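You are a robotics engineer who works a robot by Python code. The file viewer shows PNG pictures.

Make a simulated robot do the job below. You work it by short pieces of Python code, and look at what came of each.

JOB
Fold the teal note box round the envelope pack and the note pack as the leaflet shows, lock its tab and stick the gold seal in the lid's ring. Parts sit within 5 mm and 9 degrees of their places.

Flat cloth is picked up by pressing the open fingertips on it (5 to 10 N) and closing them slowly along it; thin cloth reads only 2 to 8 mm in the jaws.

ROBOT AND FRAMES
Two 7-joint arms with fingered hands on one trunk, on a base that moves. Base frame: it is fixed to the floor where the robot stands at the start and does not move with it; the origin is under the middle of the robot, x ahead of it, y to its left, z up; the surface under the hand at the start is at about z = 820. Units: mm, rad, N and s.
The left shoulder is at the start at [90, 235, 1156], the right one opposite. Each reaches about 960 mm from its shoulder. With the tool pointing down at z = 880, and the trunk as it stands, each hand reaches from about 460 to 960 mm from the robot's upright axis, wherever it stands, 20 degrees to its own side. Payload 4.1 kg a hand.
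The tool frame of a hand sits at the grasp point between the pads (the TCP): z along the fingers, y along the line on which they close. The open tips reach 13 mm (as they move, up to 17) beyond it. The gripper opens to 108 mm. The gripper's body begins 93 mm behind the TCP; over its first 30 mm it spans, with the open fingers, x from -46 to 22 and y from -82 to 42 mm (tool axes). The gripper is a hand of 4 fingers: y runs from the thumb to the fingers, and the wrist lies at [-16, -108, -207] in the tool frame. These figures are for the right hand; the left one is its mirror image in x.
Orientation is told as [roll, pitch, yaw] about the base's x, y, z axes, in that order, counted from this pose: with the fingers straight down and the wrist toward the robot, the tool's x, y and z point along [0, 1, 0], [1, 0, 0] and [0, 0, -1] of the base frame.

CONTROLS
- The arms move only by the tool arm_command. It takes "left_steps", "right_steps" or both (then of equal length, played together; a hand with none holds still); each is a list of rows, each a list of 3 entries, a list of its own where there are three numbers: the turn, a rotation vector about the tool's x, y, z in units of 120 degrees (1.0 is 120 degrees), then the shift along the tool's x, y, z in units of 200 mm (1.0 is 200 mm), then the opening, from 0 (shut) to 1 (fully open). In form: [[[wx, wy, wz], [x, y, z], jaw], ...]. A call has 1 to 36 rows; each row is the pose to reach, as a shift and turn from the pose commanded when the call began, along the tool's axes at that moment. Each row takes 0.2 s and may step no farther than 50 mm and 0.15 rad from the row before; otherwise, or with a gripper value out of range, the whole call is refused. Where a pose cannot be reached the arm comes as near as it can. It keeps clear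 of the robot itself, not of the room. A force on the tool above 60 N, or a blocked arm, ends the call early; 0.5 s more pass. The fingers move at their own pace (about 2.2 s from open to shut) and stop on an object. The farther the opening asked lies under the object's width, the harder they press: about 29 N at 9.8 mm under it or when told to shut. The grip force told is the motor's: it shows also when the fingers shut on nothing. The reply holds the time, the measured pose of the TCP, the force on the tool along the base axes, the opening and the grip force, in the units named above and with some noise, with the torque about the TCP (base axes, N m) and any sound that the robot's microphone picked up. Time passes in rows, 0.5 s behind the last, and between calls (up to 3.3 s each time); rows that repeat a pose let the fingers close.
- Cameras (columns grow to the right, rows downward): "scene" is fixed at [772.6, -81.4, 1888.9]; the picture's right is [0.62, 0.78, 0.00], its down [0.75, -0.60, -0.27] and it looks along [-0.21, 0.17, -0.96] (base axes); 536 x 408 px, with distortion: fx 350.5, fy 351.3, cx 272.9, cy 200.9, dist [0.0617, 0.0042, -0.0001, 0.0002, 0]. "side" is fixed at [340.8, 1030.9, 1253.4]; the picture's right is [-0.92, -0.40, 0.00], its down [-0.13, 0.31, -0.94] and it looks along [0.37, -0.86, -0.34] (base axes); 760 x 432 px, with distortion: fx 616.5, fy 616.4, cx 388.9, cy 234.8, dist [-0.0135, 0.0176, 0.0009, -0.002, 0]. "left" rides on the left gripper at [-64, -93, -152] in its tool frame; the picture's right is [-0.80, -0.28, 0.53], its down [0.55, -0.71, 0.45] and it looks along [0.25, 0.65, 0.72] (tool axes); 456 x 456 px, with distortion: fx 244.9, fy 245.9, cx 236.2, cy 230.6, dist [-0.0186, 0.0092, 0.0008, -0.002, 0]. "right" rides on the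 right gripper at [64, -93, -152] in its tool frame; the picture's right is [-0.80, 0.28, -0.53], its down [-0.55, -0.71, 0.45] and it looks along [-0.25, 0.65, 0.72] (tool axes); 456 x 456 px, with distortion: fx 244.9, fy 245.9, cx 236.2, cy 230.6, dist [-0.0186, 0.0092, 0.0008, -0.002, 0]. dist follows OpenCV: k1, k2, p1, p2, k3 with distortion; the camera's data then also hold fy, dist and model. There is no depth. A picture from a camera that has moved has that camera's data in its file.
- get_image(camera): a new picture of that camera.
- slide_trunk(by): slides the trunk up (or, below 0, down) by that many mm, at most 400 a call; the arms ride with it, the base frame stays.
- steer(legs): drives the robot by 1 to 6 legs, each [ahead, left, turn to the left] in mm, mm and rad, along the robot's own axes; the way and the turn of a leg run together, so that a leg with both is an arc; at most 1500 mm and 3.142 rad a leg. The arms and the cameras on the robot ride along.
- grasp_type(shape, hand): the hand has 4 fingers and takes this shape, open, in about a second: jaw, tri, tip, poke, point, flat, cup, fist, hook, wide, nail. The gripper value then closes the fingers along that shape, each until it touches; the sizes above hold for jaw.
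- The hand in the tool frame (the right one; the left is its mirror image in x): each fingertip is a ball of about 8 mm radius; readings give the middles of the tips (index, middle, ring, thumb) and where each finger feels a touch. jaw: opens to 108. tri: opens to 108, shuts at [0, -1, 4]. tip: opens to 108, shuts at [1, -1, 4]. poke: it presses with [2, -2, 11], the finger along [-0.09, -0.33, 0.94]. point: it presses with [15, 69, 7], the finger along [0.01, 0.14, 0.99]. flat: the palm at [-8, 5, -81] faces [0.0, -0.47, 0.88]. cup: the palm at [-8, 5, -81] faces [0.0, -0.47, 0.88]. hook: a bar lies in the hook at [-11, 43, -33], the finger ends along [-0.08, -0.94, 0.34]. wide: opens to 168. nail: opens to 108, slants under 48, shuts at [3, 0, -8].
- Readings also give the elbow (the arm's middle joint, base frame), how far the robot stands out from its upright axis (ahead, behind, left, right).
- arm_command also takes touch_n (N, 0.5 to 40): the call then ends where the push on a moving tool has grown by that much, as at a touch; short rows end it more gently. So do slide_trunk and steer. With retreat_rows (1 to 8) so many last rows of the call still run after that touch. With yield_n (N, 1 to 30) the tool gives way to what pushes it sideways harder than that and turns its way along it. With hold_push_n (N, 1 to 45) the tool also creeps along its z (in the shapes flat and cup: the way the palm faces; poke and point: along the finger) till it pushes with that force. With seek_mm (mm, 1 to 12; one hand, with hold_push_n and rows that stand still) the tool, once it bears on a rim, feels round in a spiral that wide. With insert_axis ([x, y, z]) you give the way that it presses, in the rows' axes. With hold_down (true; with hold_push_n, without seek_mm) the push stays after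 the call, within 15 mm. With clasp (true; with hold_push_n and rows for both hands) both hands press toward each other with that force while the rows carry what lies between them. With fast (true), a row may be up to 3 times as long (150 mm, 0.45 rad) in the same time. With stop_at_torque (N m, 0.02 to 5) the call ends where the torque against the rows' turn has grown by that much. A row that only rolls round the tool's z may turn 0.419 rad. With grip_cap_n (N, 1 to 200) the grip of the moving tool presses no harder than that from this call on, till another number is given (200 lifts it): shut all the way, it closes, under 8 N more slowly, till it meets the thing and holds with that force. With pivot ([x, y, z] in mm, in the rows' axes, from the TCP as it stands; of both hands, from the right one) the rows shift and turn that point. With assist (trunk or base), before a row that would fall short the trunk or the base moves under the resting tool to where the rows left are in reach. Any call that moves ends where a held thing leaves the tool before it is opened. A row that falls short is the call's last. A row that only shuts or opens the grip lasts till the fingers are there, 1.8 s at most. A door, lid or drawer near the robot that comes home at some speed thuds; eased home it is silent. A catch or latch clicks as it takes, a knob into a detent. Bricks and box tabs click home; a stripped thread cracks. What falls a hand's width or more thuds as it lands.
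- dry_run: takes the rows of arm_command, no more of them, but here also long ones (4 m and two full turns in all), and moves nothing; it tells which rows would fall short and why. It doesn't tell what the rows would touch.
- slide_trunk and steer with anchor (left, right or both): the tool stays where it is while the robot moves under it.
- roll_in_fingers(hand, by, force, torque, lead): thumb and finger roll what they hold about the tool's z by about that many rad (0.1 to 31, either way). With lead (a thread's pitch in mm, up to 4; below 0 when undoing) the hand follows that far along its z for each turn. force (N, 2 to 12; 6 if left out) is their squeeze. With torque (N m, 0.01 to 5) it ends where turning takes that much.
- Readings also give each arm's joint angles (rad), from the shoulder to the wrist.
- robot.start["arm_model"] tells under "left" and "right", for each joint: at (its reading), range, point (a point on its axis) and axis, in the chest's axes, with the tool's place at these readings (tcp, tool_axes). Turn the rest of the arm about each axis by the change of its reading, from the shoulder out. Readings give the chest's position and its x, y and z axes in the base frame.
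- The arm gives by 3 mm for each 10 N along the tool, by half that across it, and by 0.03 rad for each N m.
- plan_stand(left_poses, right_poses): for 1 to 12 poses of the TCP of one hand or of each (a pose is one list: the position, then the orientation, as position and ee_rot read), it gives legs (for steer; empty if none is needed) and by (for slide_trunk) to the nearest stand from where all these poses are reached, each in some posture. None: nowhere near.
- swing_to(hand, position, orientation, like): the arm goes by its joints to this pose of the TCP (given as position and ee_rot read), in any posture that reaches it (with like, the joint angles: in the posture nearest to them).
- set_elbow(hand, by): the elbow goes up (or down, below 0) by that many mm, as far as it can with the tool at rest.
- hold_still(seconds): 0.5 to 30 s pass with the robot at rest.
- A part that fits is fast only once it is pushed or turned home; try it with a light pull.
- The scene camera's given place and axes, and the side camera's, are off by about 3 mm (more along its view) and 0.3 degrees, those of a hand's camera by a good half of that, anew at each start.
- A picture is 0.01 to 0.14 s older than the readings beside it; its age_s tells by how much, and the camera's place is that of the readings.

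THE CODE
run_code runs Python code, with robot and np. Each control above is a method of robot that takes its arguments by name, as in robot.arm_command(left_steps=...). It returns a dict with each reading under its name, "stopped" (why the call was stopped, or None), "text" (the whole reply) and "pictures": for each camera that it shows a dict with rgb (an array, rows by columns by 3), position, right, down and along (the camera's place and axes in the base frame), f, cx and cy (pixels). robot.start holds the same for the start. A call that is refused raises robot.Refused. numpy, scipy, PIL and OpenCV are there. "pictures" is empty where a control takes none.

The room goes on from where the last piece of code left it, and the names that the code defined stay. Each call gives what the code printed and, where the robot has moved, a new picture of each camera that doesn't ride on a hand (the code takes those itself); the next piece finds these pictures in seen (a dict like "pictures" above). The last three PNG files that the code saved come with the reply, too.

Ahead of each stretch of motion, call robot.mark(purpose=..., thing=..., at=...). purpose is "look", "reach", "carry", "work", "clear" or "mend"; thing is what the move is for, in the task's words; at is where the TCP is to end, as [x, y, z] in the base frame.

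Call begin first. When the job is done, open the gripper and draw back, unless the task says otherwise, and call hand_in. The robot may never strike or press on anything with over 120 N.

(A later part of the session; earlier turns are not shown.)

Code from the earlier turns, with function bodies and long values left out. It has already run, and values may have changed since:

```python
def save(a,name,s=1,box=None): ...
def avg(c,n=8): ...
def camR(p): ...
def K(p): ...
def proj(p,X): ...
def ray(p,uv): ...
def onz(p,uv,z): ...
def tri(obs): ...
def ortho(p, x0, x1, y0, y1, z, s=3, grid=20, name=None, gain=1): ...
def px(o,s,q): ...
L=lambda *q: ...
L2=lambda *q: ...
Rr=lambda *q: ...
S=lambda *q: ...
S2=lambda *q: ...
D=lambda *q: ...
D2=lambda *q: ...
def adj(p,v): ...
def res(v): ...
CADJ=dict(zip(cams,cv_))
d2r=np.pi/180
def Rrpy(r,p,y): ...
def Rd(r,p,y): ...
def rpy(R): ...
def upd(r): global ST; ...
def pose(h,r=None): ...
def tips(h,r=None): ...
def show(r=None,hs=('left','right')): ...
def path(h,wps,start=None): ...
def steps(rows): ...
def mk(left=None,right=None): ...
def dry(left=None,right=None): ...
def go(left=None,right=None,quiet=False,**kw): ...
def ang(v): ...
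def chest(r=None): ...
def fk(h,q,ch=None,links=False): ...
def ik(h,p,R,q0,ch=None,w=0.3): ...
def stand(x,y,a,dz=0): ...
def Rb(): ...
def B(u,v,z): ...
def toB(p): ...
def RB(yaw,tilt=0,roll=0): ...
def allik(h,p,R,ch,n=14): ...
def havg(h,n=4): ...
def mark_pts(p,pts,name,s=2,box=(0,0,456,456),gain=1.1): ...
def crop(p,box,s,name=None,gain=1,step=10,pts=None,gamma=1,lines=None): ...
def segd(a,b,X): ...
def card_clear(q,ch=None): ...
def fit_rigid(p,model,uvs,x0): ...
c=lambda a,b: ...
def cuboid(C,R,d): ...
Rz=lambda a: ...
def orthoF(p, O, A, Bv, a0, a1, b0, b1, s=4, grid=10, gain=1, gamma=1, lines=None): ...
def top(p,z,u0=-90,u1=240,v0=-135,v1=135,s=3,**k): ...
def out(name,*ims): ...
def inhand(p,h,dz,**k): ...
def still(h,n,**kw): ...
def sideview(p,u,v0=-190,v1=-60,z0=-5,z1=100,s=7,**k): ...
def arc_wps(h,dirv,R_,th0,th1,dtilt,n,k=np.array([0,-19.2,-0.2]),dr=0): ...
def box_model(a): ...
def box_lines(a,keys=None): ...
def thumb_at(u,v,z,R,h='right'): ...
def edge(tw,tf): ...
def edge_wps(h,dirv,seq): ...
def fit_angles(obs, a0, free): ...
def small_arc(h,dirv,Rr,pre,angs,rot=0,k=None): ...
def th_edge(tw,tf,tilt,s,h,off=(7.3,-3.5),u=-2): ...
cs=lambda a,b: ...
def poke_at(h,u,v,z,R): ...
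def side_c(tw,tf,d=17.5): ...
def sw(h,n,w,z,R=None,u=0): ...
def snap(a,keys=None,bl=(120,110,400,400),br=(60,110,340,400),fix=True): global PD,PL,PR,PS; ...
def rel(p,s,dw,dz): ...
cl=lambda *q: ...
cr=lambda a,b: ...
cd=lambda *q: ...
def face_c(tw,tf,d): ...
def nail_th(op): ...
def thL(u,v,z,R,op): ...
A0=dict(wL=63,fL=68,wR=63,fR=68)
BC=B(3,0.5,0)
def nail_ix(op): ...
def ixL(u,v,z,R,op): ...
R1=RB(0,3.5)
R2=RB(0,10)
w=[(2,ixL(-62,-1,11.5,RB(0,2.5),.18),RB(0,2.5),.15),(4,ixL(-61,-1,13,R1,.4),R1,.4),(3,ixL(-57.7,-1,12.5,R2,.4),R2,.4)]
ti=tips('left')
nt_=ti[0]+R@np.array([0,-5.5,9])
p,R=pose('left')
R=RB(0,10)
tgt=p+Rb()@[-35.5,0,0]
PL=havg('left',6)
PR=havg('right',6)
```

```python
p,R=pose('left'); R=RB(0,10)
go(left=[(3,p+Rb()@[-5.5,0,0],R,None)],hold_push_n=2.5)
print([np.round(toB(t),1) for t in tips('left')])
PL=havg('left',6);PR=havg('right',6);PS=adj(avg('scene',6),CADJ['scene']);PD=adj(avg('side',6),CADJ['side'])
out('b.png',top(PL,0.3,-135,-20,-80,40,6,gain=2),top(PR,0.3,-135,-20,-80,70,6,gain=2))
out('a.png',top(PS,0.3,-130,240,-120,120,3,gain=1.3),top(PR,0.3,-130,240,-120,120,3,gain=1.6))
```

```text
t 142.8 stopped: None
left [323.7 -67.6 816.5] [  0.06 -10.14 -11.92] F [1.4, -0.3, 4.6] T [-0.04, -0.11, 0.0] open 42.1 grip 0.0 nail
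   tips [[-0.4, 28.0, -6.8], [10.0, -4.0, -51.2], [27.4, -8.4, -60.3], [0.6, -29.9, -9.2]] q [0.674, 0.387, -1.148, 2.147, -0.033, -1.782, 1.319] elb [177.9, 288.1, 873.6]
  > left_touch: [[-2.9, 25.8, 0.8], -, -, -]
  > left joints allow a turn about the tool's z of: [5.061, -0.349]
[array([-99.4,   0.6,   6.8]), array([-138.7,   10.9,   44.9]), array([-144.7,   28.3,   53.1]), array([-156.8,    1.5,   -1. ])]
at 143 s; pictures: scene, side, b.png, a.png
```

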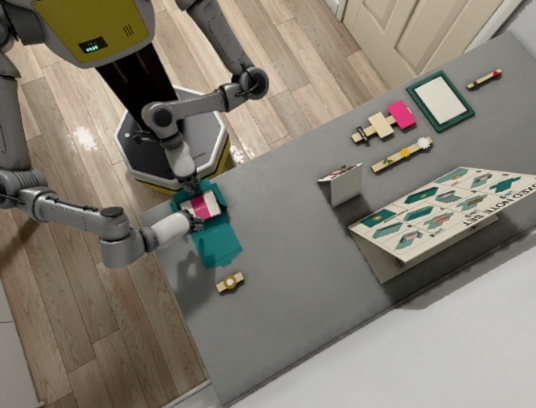

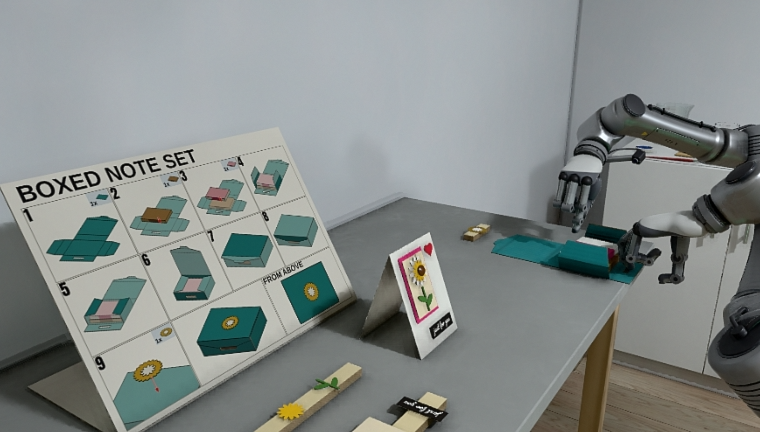

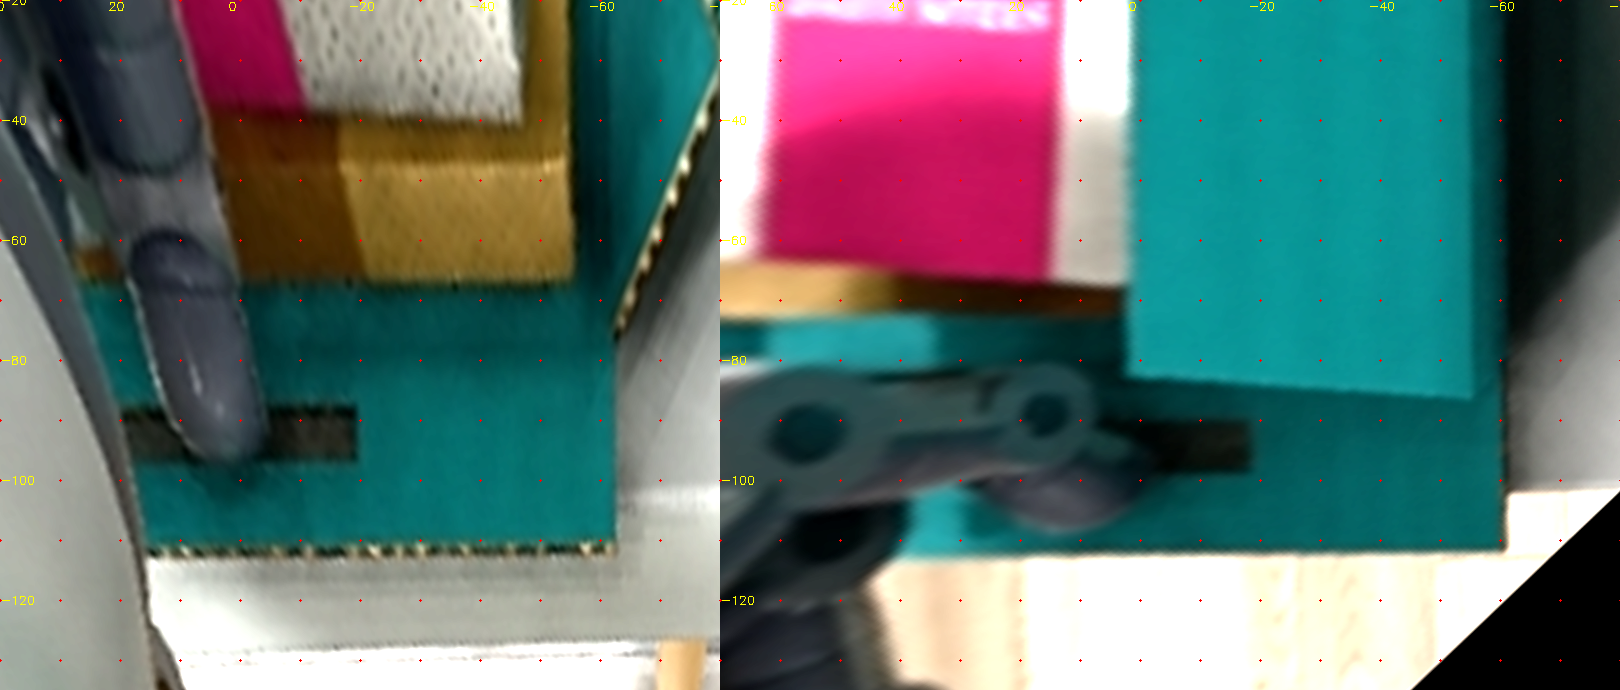

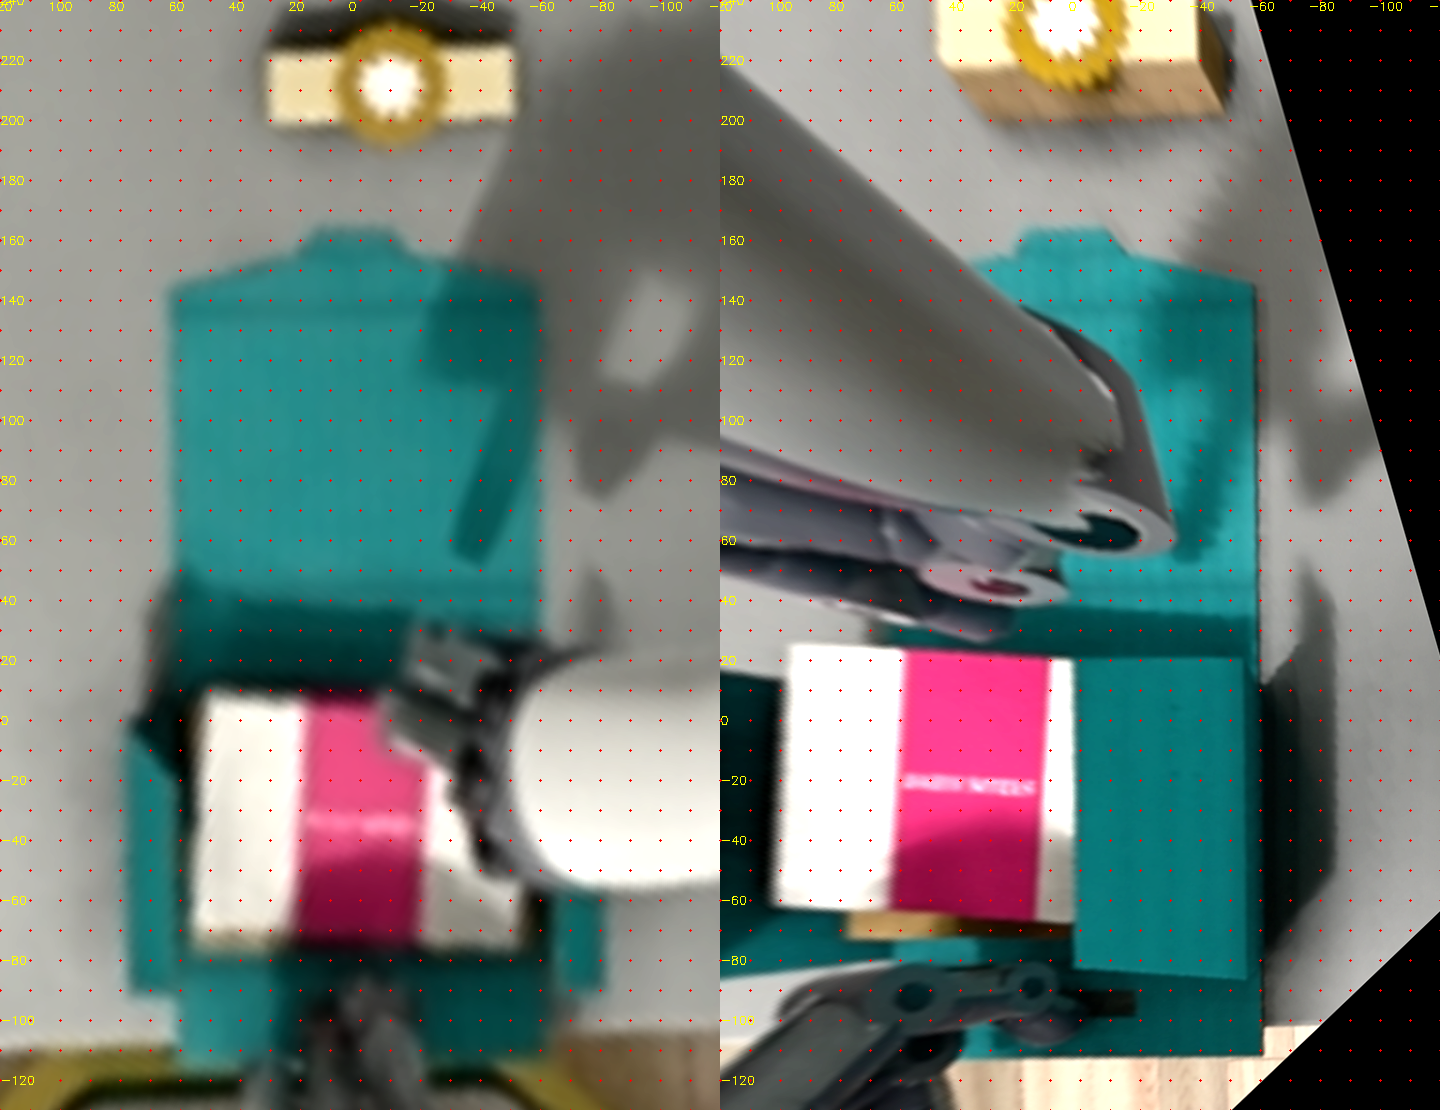

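```python
BC=B(-33,0.8,0); BA=-11.6; print(BC)
def rect(cu,cv,a,lu,lv):
    c,s=np.cos(a*d2r),np.sin(a*d2r); return [np.array([cu+c*x-s*y,cv+s*x+c*y]) for x,y in [(lu/2,lv/2),(lu/2,-lv/2),(-lu/2,-lv/2),(-lu/2,lv/2),(lu/2,lv/2)]]
NT=lambda cu=0,cv=0,a=0: rect(cu,cv,a,74.5,104.6)
EN=lambda cu=0,cv=0,a=0: rect(cu,cv,a,77,111)
out('a.png',top(PS,26.3,-60,70,-70,70,4,gain=1.1,lines=[NT(10,-1,-3)]),top(PR,26.3,-60,70,-70,70,4,gain=1.0,lines=[NT(10,-1,-3)]),top(PL,26.3,-60,70,-70,70,4,gain=1.3,lines=[NT(10,-1,-3)]))
out('b.png',top(PL,13.3,-60,70,-70,70,5,gain=1.6,lines=[EN(2,-1,0)]),top(PR,13.3,-60,70,-70,70,5,gain=1.6,lines=[EN(2,-1,0)]))
snap(A0,fix=False,bl=(80,60,400,380),br=(40,130,360,450)); import shutil; shutil.copy('a.png','c.png')
out('a.png',top(PS,26.3,-60,70,-70,70,4,gain=1.1,lines=[NT(10,-1,-3)]),top(PR,26.3,-60,70,-70,70,4,gain=1.0,lines=[NT(10,-1,-3)]),top(PL,26.3,-60,70,-70,70,4,gain=1.3,lines=[NT(10,-1,-3)]))
```

```text
[414.36 -87.03 821.3 ]
at 143 s; pictures: b.png, c.png, a.png
```

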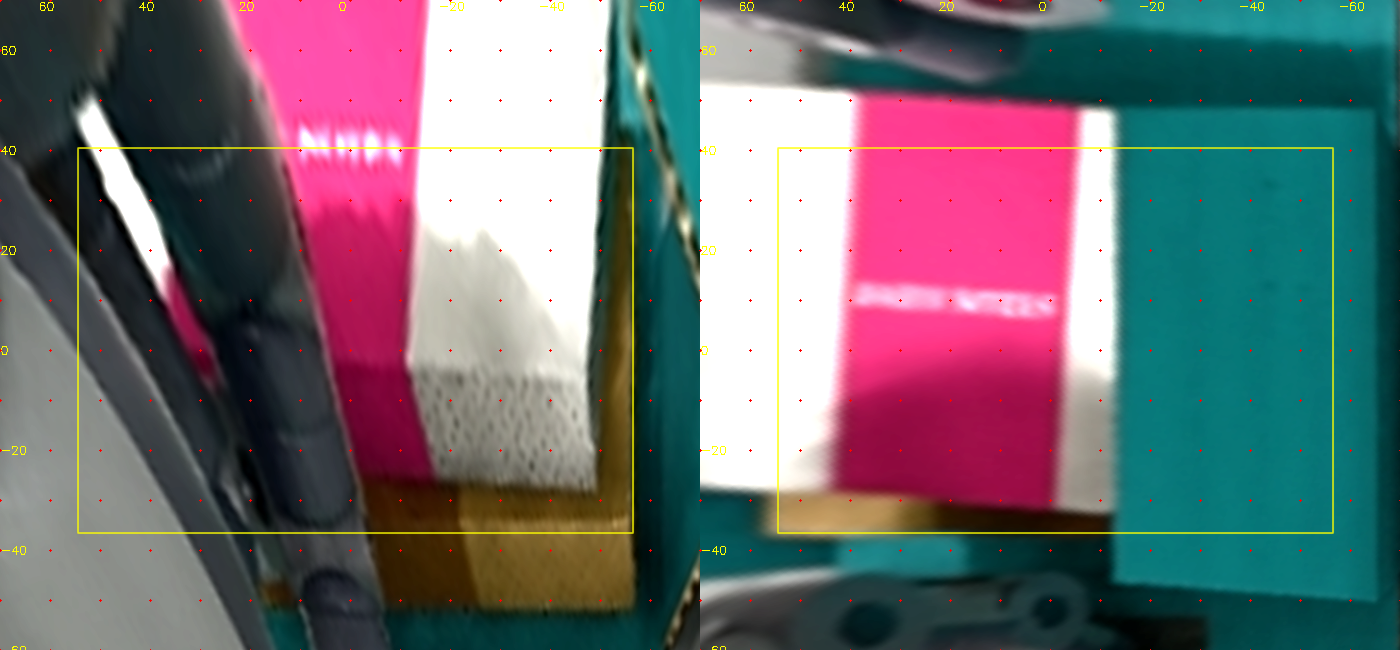

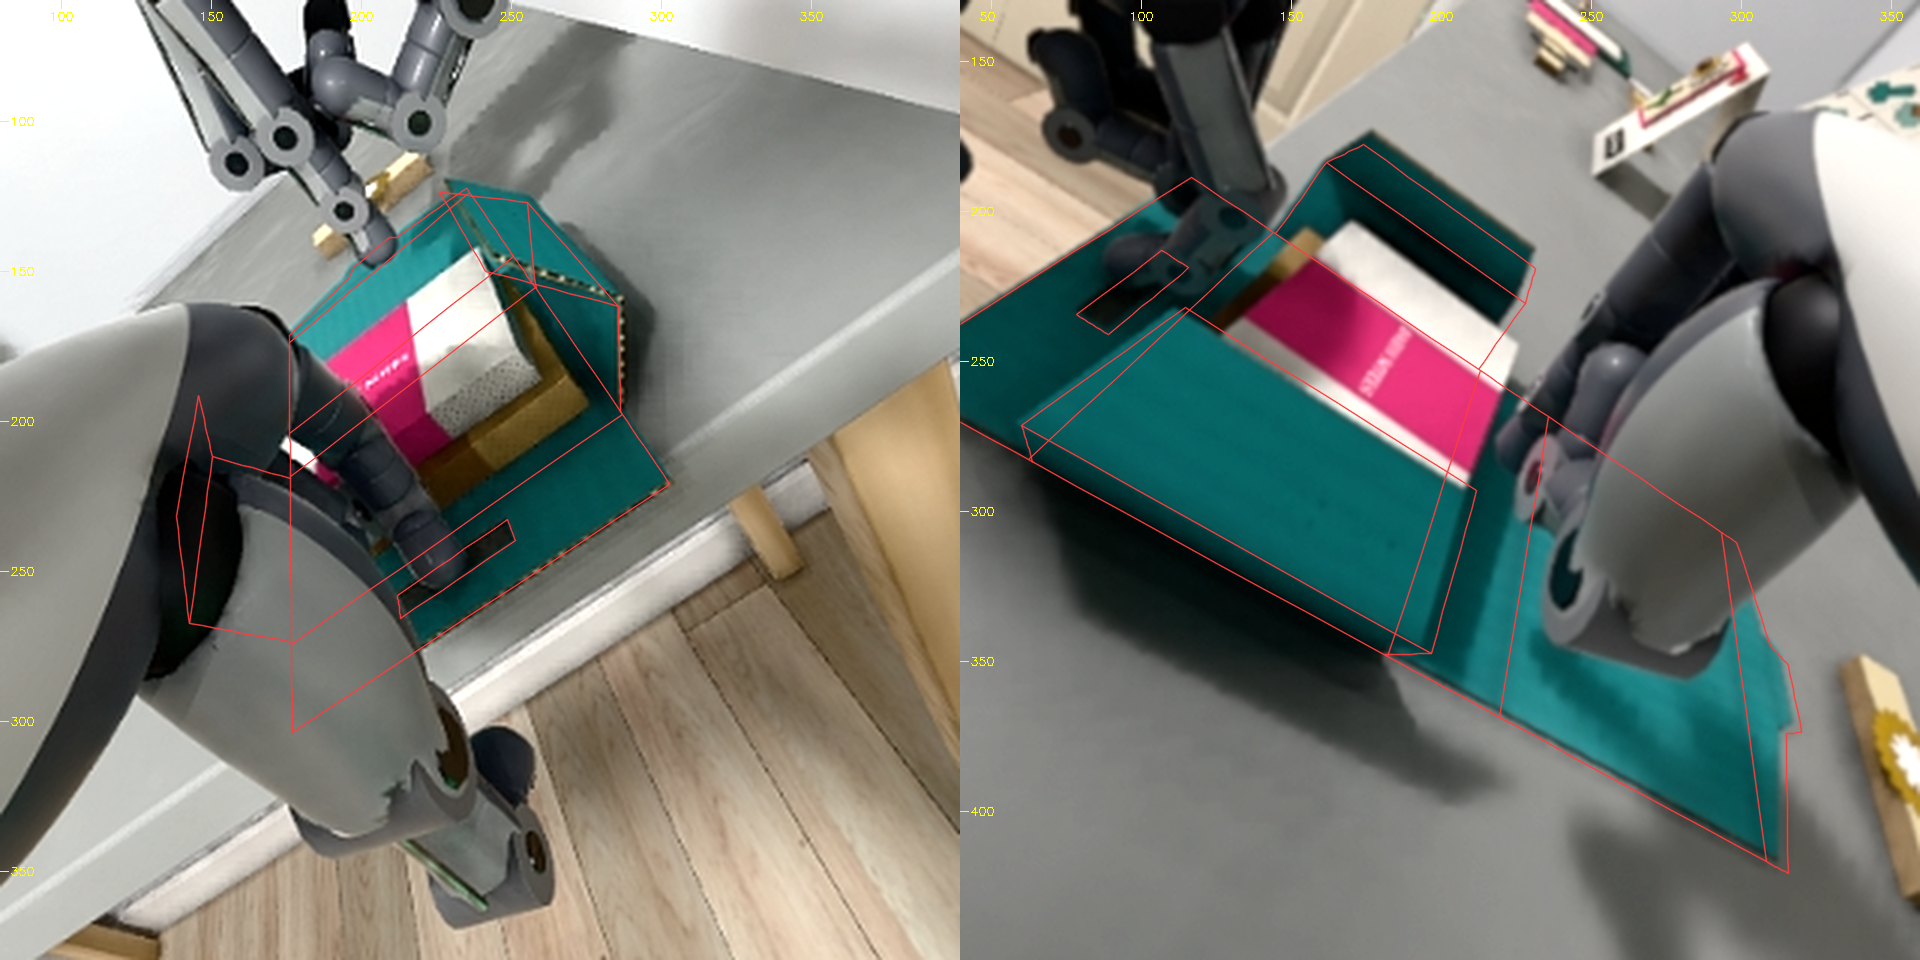

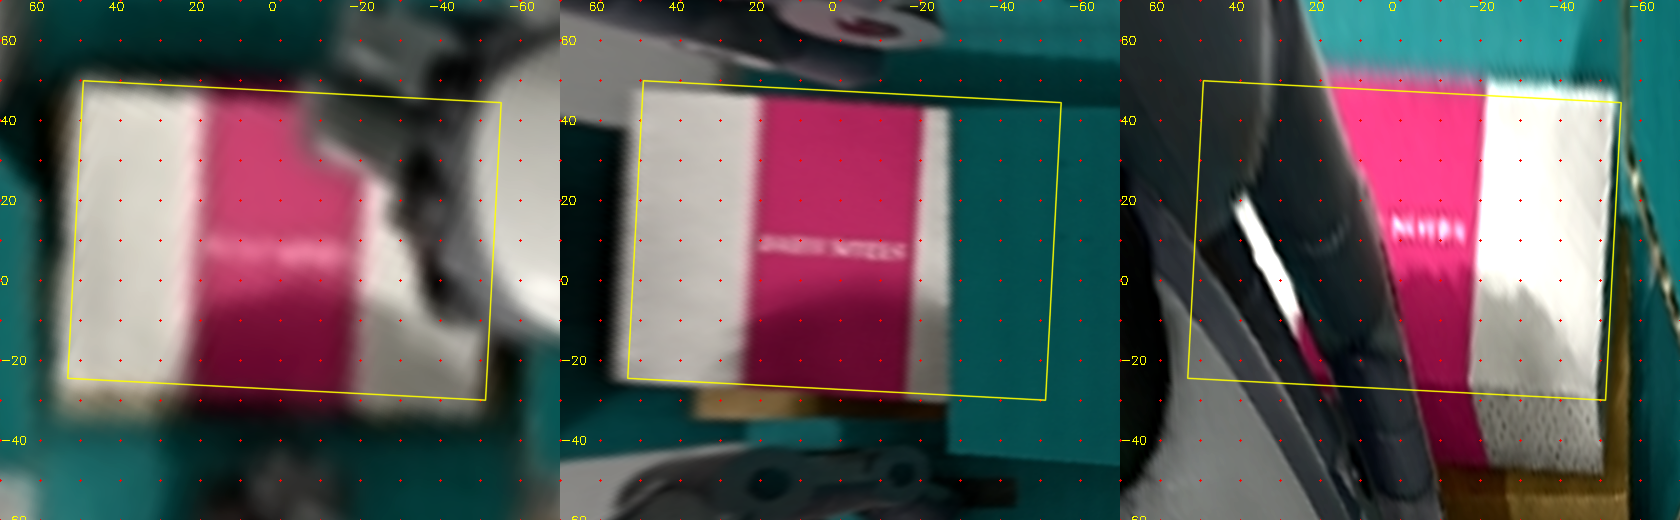

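```python
THW=np.array([7,-61,2.])
def thW(u,v,z,R): return B(u,v,z)-R@THW
RF=RB(0,30); RR=RB(90,21)
p,R=pose('left')
wl=[(3,p+Rb()@[-1,2,24],RB(0,15),.45),(5,thW(-118,22,8,RB(0,26)),RB(0,26),.95),(4,thW(-96,30,-8,RF),RF,1.0)]
wr=[(8,poke_at('right',13,-27,42,RR),RR,None),(4,poke_at('right',12,-27,38,RR),RR,None)]
dry(wl,wr)
robot.mark(purpose='reach',thing='front wall of the note box',at=wl[-1][1].tolist())
go(left=wl,right=wr)
print([np.round(toB(t),1) for t in tips('left')]);print([np.round(toB(t),1) for t in tips('right')])
snap(A0,bl=(100,80,420,400),br=(40,100,360,420))
```

```text
{'left_steps': (12, array([9.83, 0.04])), 'right_steps': (12, array([5.62, 0.01]))}
every row is in reach
left fingertips at the last pose, as now bent (base frame): [[396.0, -61.0, 864.0], [349.0, -42.0, 886.0], [345.0, -23.0, 892.0], [346.0, -49.0, 837.0]]
right fingertips at the last pose, as now bent (base frame): [[421.0, -116.0, 860.0], [427.0, -142.0, 909.0], [443.0, -151.0, 916.0], [413.0, -135.0, 903.0]]
t 145.9 stopped: None
left [375.5 -56.7 844.1] [  0.   -29.68 -11.57] F [-1.1, -0.7, -0.4] T [0.01, 0.02, -0.02] open 100.2 grip 0.0 nail
   tips [[-1.2, 61.8, 2.9], [10.0, -4.0, -51.2], [27.4, -8.4, -60.3], [6.7, -60.7, 2.2]] q [0.674, 0.483, -1.227, 2.08, -0.37, -1.58, 1.405] elb [181.0, 325.8, 881.5]
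right [ 424.5 -119.   863.3] [  0.17 -21.14  78.21] F [-1.0, -0.3, 0.4] T [0.06, 0.01, -0.02] open 0.1 grip 0.0 poke
   tips [[2.2, 1.2, 4.3], [-9.8, -3.7, -50.8], [-27.3, -6.7, -58.7], [6.1, -2.6, -44.7]] q [0.834, 0.637, -0.646, 1.67, 1.672, -1.086, -0.721] elb [97.3, -445.1, 966.3]
  > left joints allow a turn about the tool's z of: [2.269, -1.222]
  > right joints allow a turn about the tool's z of: [2.269, -2.618]
[array([11. , 20.7, 50.9]), array([-73. ,  31.9,  65.3]), array([-81.3,  49.3,  71. ]), array([-95.8,  28.6,  -9.2])]
[array([ 14.2, -26.6,  38.4]), array([ 26.2, -51.1,  88. ]), array([ 43.7, -56.8,  94.3]), array([ 10.3, -47.8,  82.8])]
at 147 s; pictures: scene, side, a.png, b.png
```

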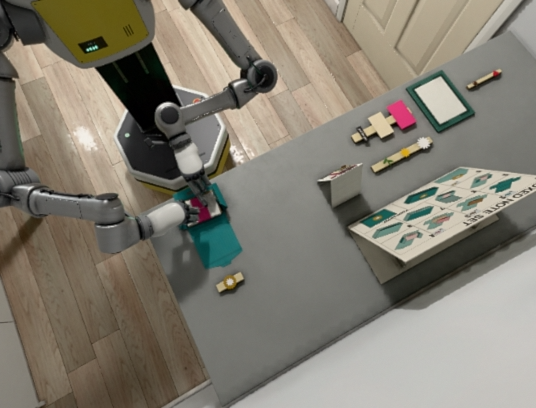

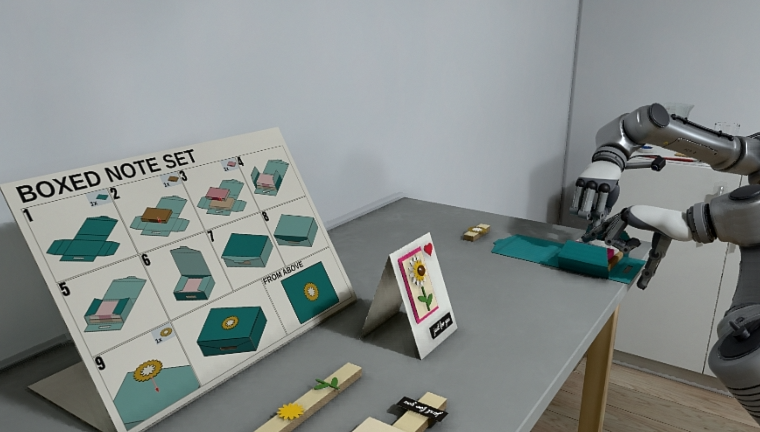

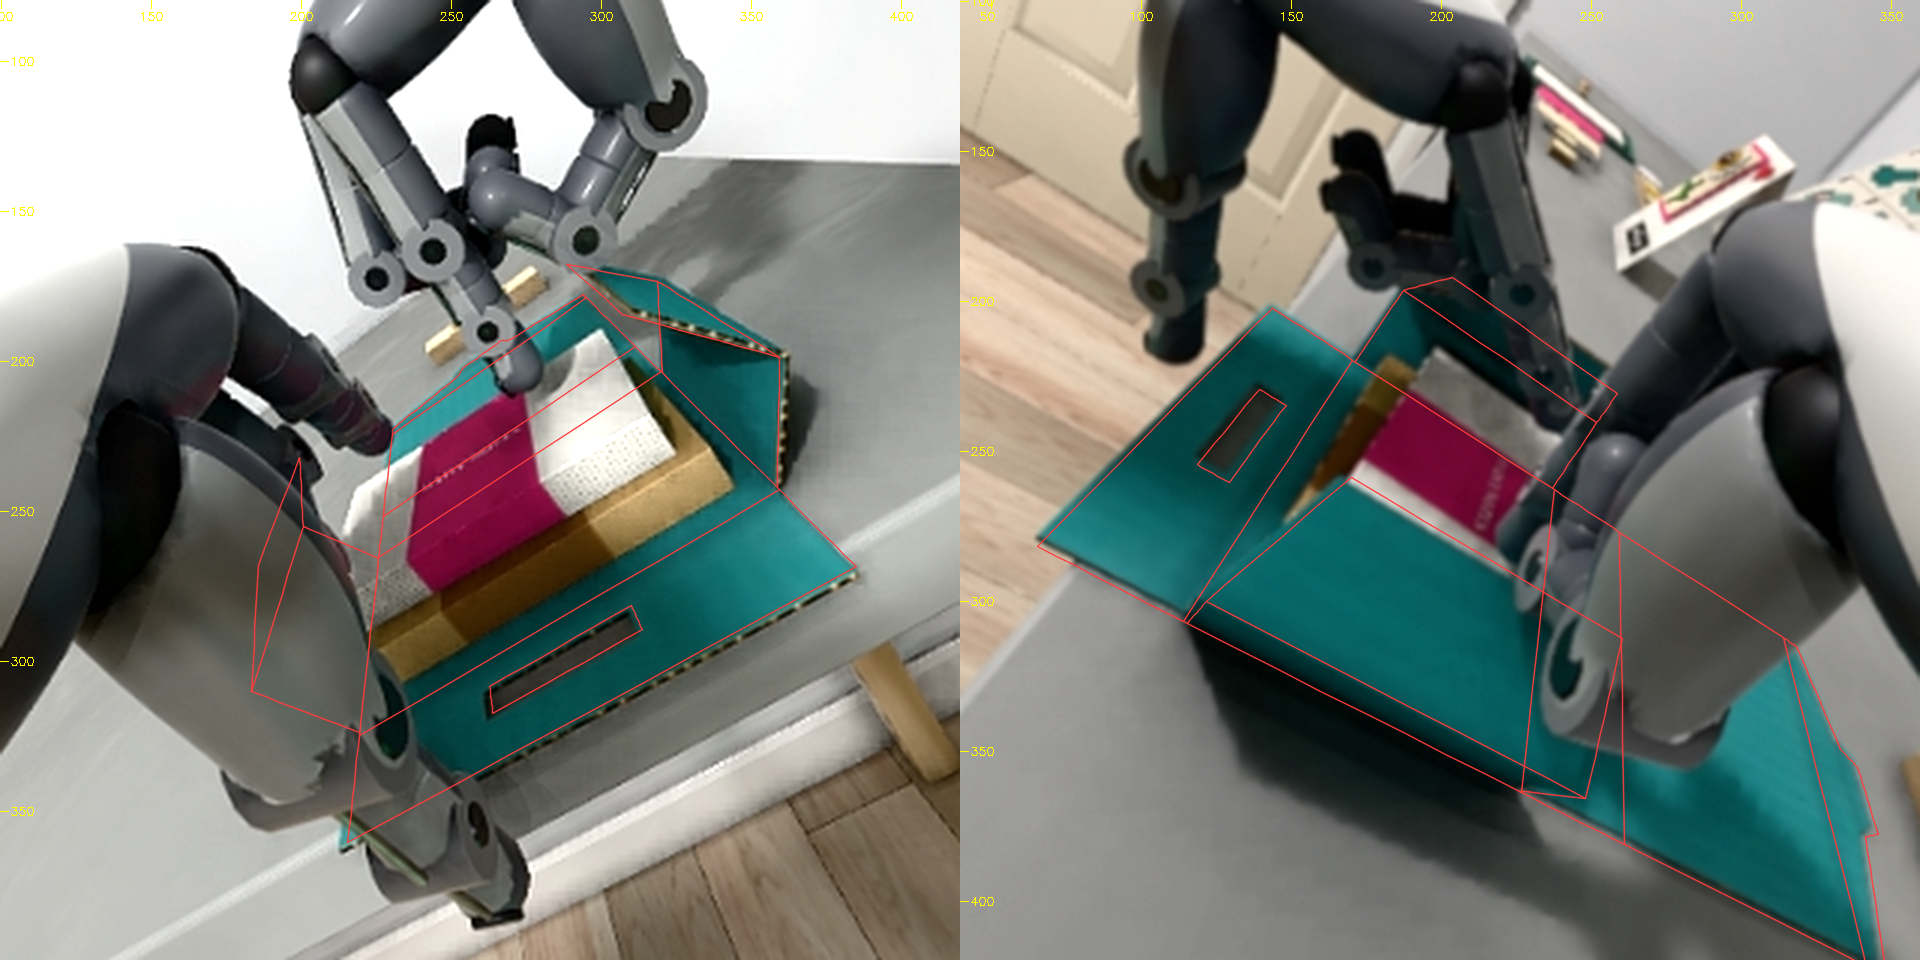

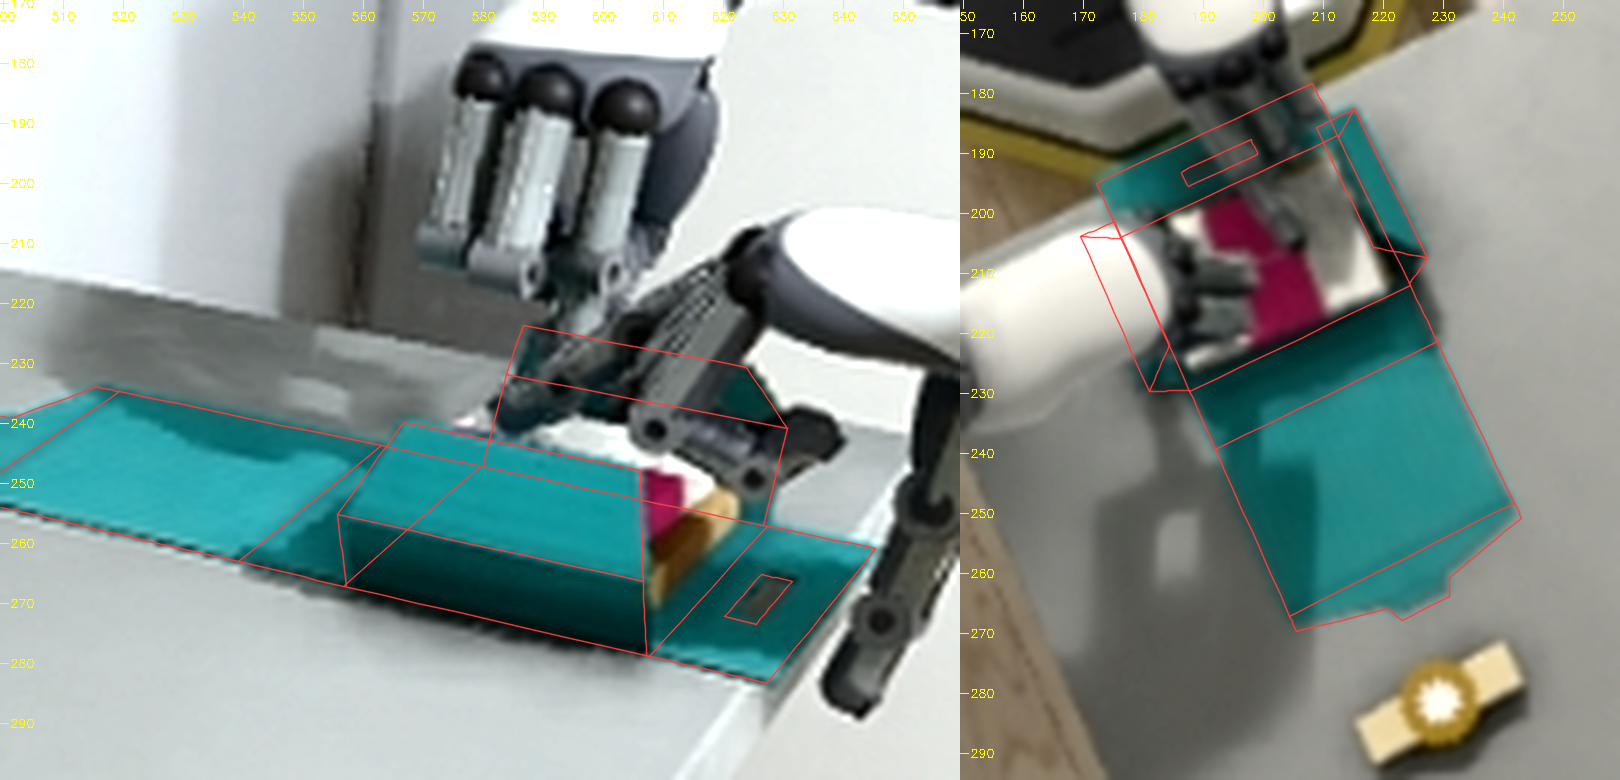

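```python
robot.mark(purpose='work',thing='hold the note pack and blank down',at=poke_at('right',13,-27,33,RR).tolist())
go(right=[(3,poke_at('right',13,-27,30,RR),RR,None)],touch_n=4)
still('right',3,hold_push_n=9,hold_down=True)
print([np.round(toB(t),1) for t in tips('right')])
def fw_c(th):
    t=th*d2r; d=np.array([-np.cos(t),np.sin(t)]); n=np.array([-np.sin(t),-np.cos(t)]); h=np.array([-46,-.35])
    a=h+31.8*d+np.array([-5.5,-5.9]); b=h+(29.3-7.5*(t-65*d2r))*d+7.5*n
    k=np.clip((th-55)/20,0,1); return a*(1-k)+b*k
for th in range(0,130,10): print(th,np.round(fw_c(th),1))
```

```text
t 148.7 stopped: stopped in row 3 (right hand): the force on the tool changed by as much as was asked; the commanded pose now lies on the row's line, as far along as the tool got
right [ 423.3 -117.9  856.6] [ -0.23 -20.97  78.44] F [0.5, -1.3, 0.4] T [-0.01, -0.03, -0.01] open 0.1 grip 0.0 poke
   tips [[1.5, -0.5, 3.7], [-9.8, -3.7, -50.8], [-27.3, -6.7, -58.7], [6.1, -2.6, -44.7]] q [0.827, 0.634, -0.651, 1.67, 1.662, -1.08, -0.73] elb [93.1, -443.1, 964.3]
  > right_touch: [[2.5, -3.2, 9.0], -, -, -]
  > right joints allow a turn about the tool's z of: [2.269, -2.618]
  > stopped in row 3 (right hand): the force on the tool changed by as much as was asked; the commanded pose now lies on the row's line, as far along as the tool got
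t 149.8 stopped: None
right [ 423.5 -117.5  856.8] [ -0.34 -21.14  78.44] F [-0.4, -1.3, 7.8] T [0.07, 0.04, -0.01] open 0.1 grip 0.0 poke
   tips [[2.2, 1.1, 2.6], [-9.8, -3.7, -50.8], [-27.3, -6.7, -58.7], [5.7, -4.4, -44.2]] q [0.827, 0.632, -0.649, 1.665, 1.663, -1.079, -0.737] elb [97.0, -443.2, 961.7]
  > left_mean force: [0.49, -0.27, 0.06]
  > right_mean force: [-0.02, -0.23, 6.98]
  > right_still pressing with: 9
  > right_touch: [[5.3, 4.1, 10.7], -, -, -]
  > right joints allow a turn about the tool's z of: [3.142, -2.618]
[array([ 12.9, -26. ,  33.5]), array([ 24.6, -49.8,  81.6]), array([ 42. , -55.5,  88. ]), array([  9.1, -48.1,  75.1])]
0 [-83.3  -6.2]
10 [-82.8  -0.7]
20 [-81.4   4.6]
30 [-79.    9.6]
40 [-75.9  14.2]
50 [-71.9  18.1]
60 [-67.4  21.4]
70 [-62.7  23.9]
80 [-58.1  25.3]
90 [-53.5  25.7]
100 [-49.1  25.3]
110 [-45.   24.2]
120 [-41.4  22.5]
at 150 s; pictures: scene, side
```

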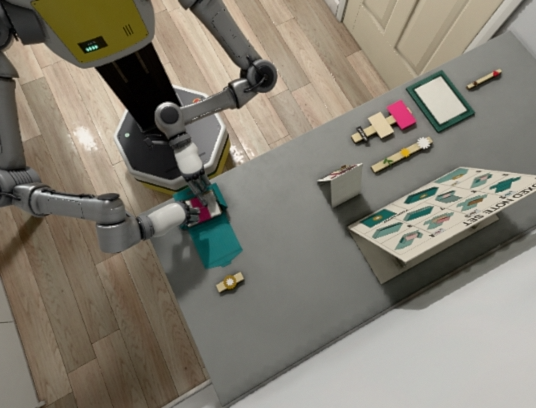

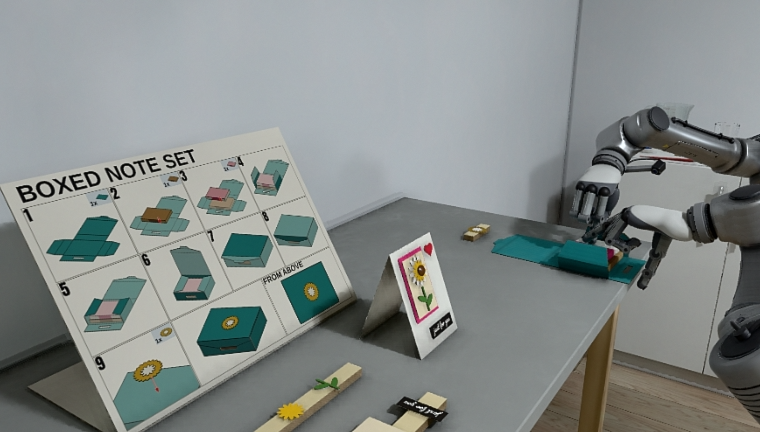

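```python
def fwp(th,v=30): c=fw_c(th); return thW(c[0],v,c[1],RF)
w=[(2,thW(-85.5,30,-7,RF),RF,None)]+[(1,fwp(t),RF,None) for t in (3,10,20,30,40,50,60,70,80,88)]
dry(w+[(3,fwp(122),RF,None)],None)
robot.mark(purpose='work',thing='fold the front wall of the note box up',at=fwp(120).tolist())
go(left=w,touch_n=6)
print([np.round(toB(t),1) for t in tips('left')])
snap(dict(A0,front=88),bl=(100,80,420,400),br=(40,100,360,420))
```

```text
{'left_steps': (15, array([5.99, 0.  ]))}
every row is in reach
left fingertips at the last pose, as now bent (base frame): [[484.0, -79.0, 903.0], [404.0, -53.0, 917.0], [400.0, -34.0, 923.0], [382.0, -50.0, 842.0]]
t 155.0 stopped: None
left [418.5 -64.8 878.6] [ -0.11 -29.56 -11.57] F [-0.3, 0.5, -1.7] T [0.03, 0.0, 0.03] open 98.8 grip 0.2 nail
   tips [[-0.9, 60.3, 3.2], [10.0, -4.0, -51.2], [27.4, -8.4, -60.3], [6.9, -60.2, 1.8]] q [0.756, 0.48, -1.145, 2.035, -0.257, -1.553, 1.36] elb [205.0, 312.2, 905.9]
  > left_touch: [-, -, -, [7.0, -54.0, 5.9]]
  > right_still pressing with: 9
  > right_touch: [[3.4, 5.9, 11.0], -, -, -]
  > left joints allow a turn about the tool's z of: [2.094, -1.222]
[array([53.6, 21.7, 84.3]), array([-29.2,  32.7,  99.8]), array([-37.5,  50.1, 105.6]), array([-51.9,  29.5,  26. ])]
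at 156 s; pictures: scene, side, a.png, b.png
```

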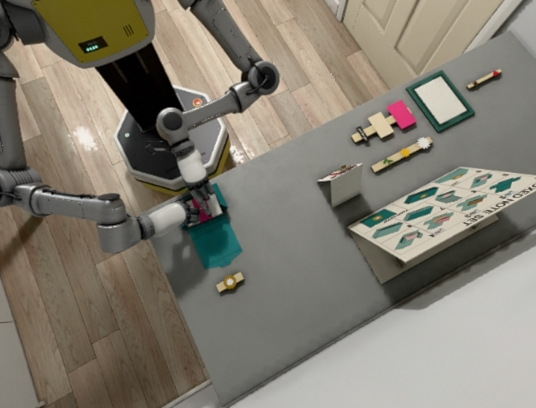

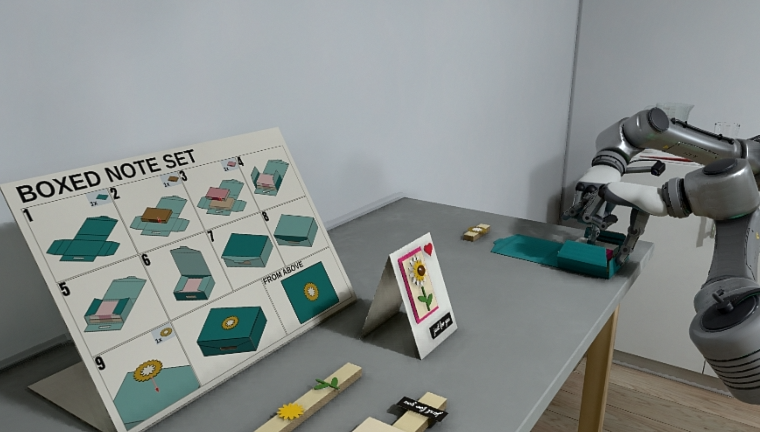

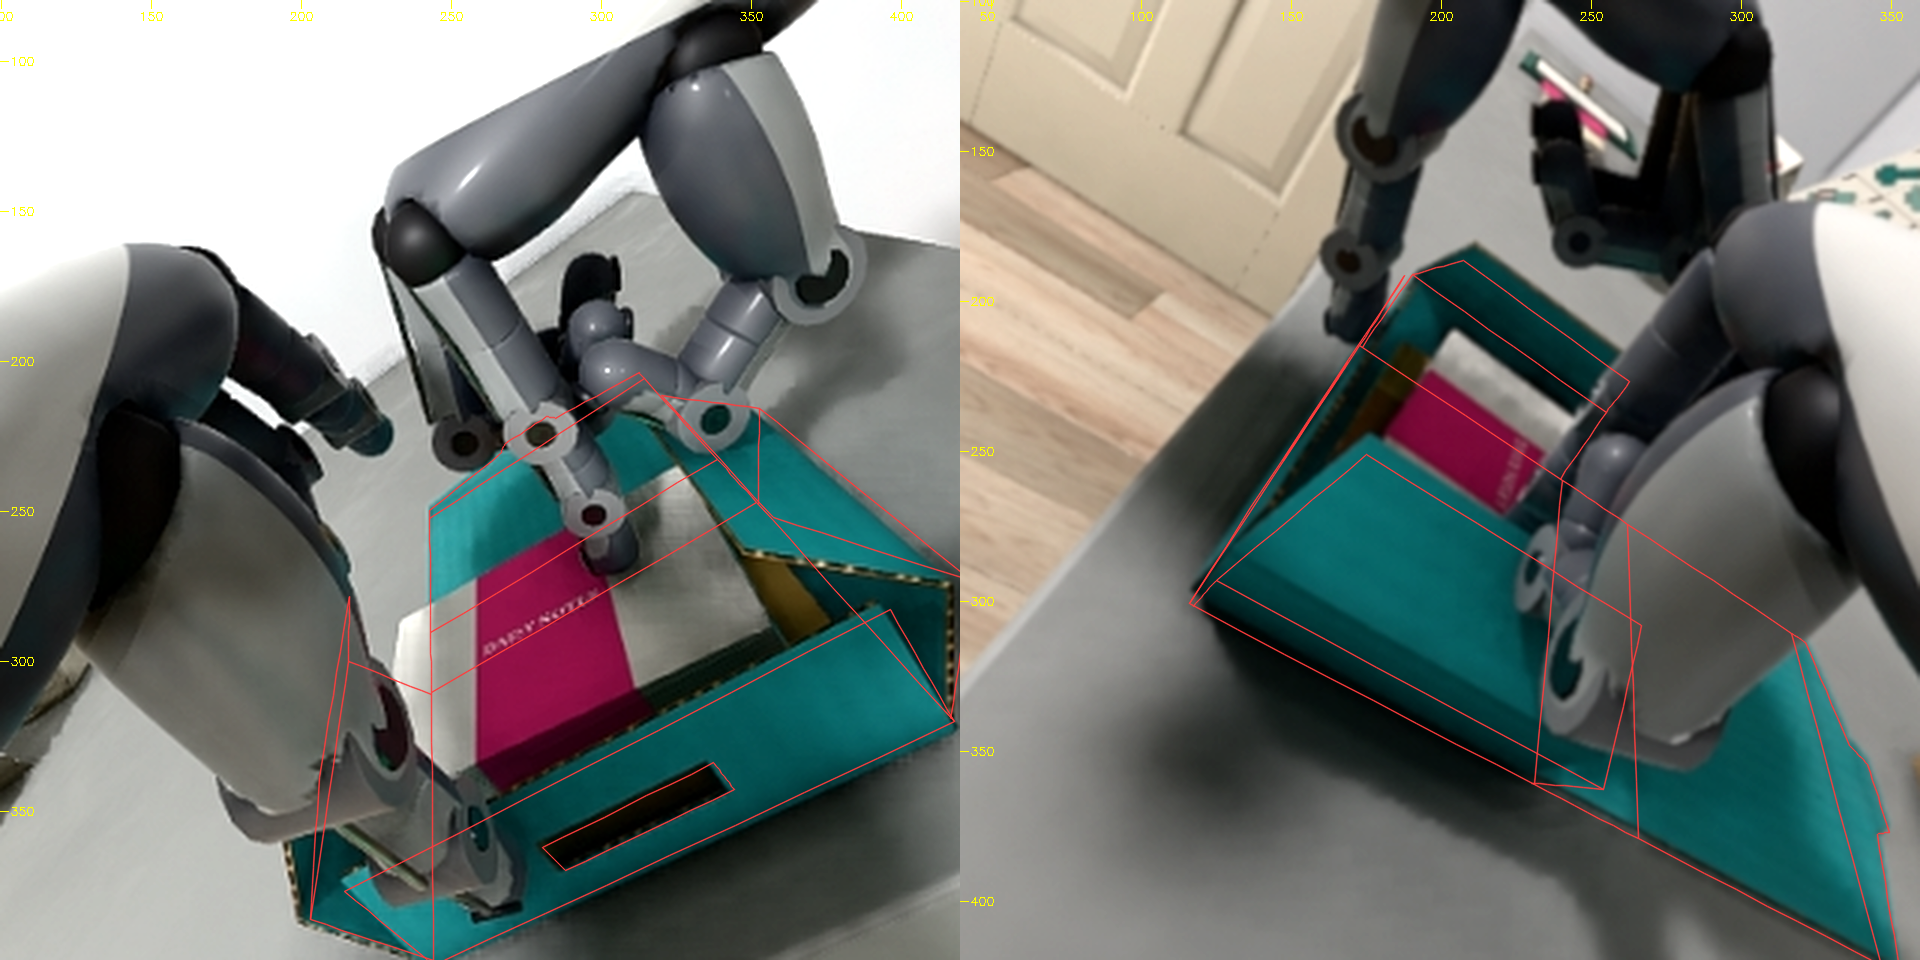

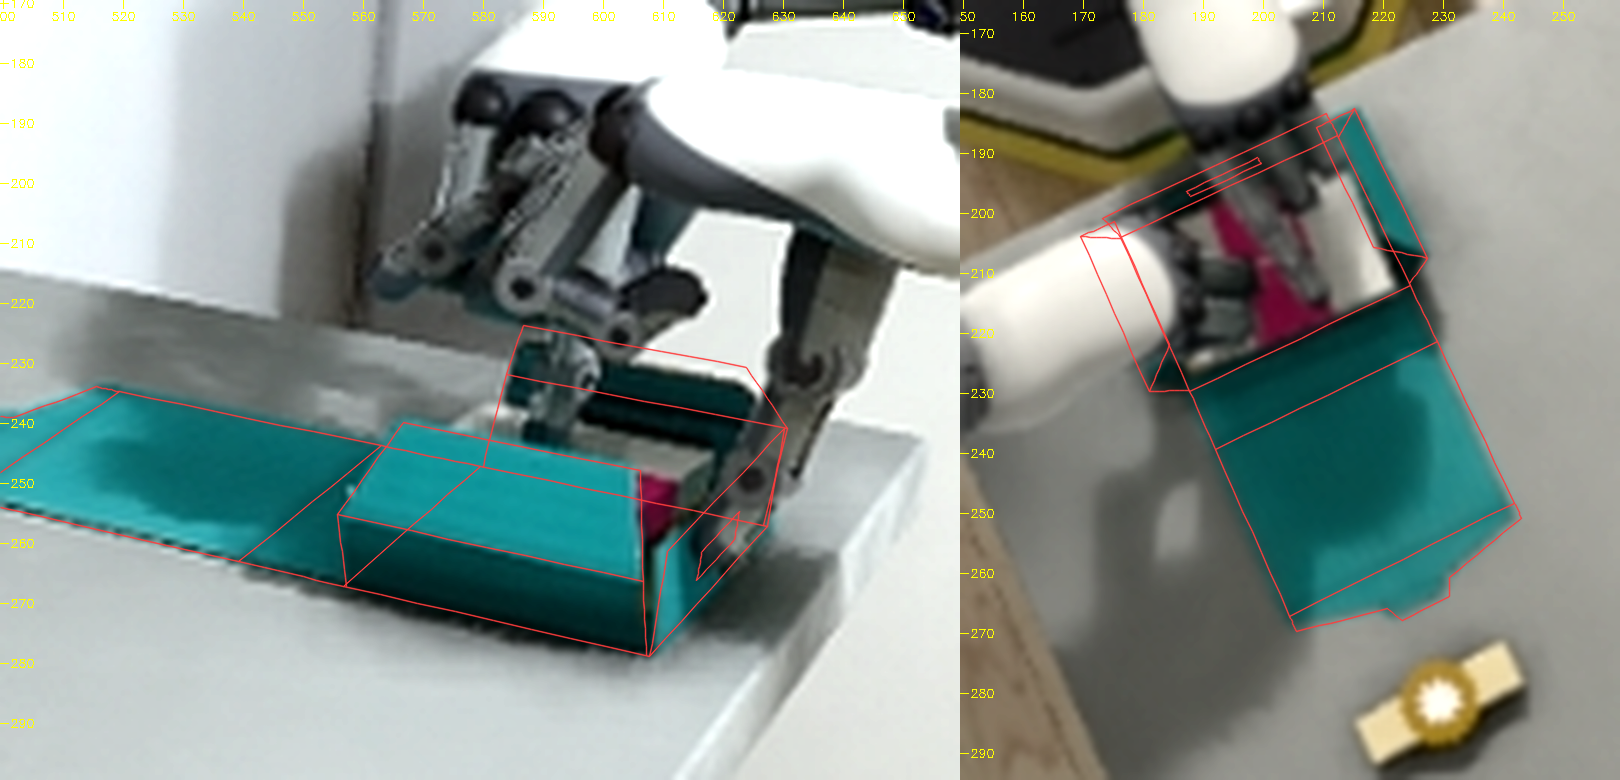

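```python
w=[(1,fwp(t),RF,None) for t in (98,106,113,118,122,125)]
go(left=w,touch_n=3)
print([np.round(toB(t),1) for t in tips('left')])
snap(dict(A0,front=119),bl=(100,130,456,456),br=(40,100,360,420))
```

```text
t 160.0 stopped: stopped in row 6 (left hand): the force on the tool changed by as much as was asked; the commanded pose now lies on the row's line, as far along as the tool got
left [426.8 -64.9 877. ] [  0.11 -30.08 -11.52] F [-2.6, 1.1, 0.1] T [0.04, 0.12, 0.02] open 99.0 grip 0.0 nail
   tips [[-0.9, 60.3, 3.2], [10.0, -4.0, -51.2], [27.4, -8.4, -60.3], [6.4, -61.4, 1.2]] q [0.759, 0.478, -1.14, 2.005, -0.26, -1.525, 1.36] elb [204.9, 310.0, 907.4]
  > left_touch: [-, -, -, [7.3, -57.2, 6.6]]
  > right_still pressing with: 9
  > right_touch: [[4.2, 5.1, 11.4], -, -, -]
  > left joints allow a turn about the tool's z of: [2.094, -1.222]
  > stopped in row 6 (left hand): the force on the tool changed by as much as was asked; the commanded pose now lies on the row's line, as far along as the tool got
[array([61.5, 23.4, 83.2]), array([-21.4,  34. ,  98. ]), array([-29.8,  51.4, 103.7]), array([-44.8,  30.5,  23.9])]
at 161 s; pictures: scene, side, b.png
```

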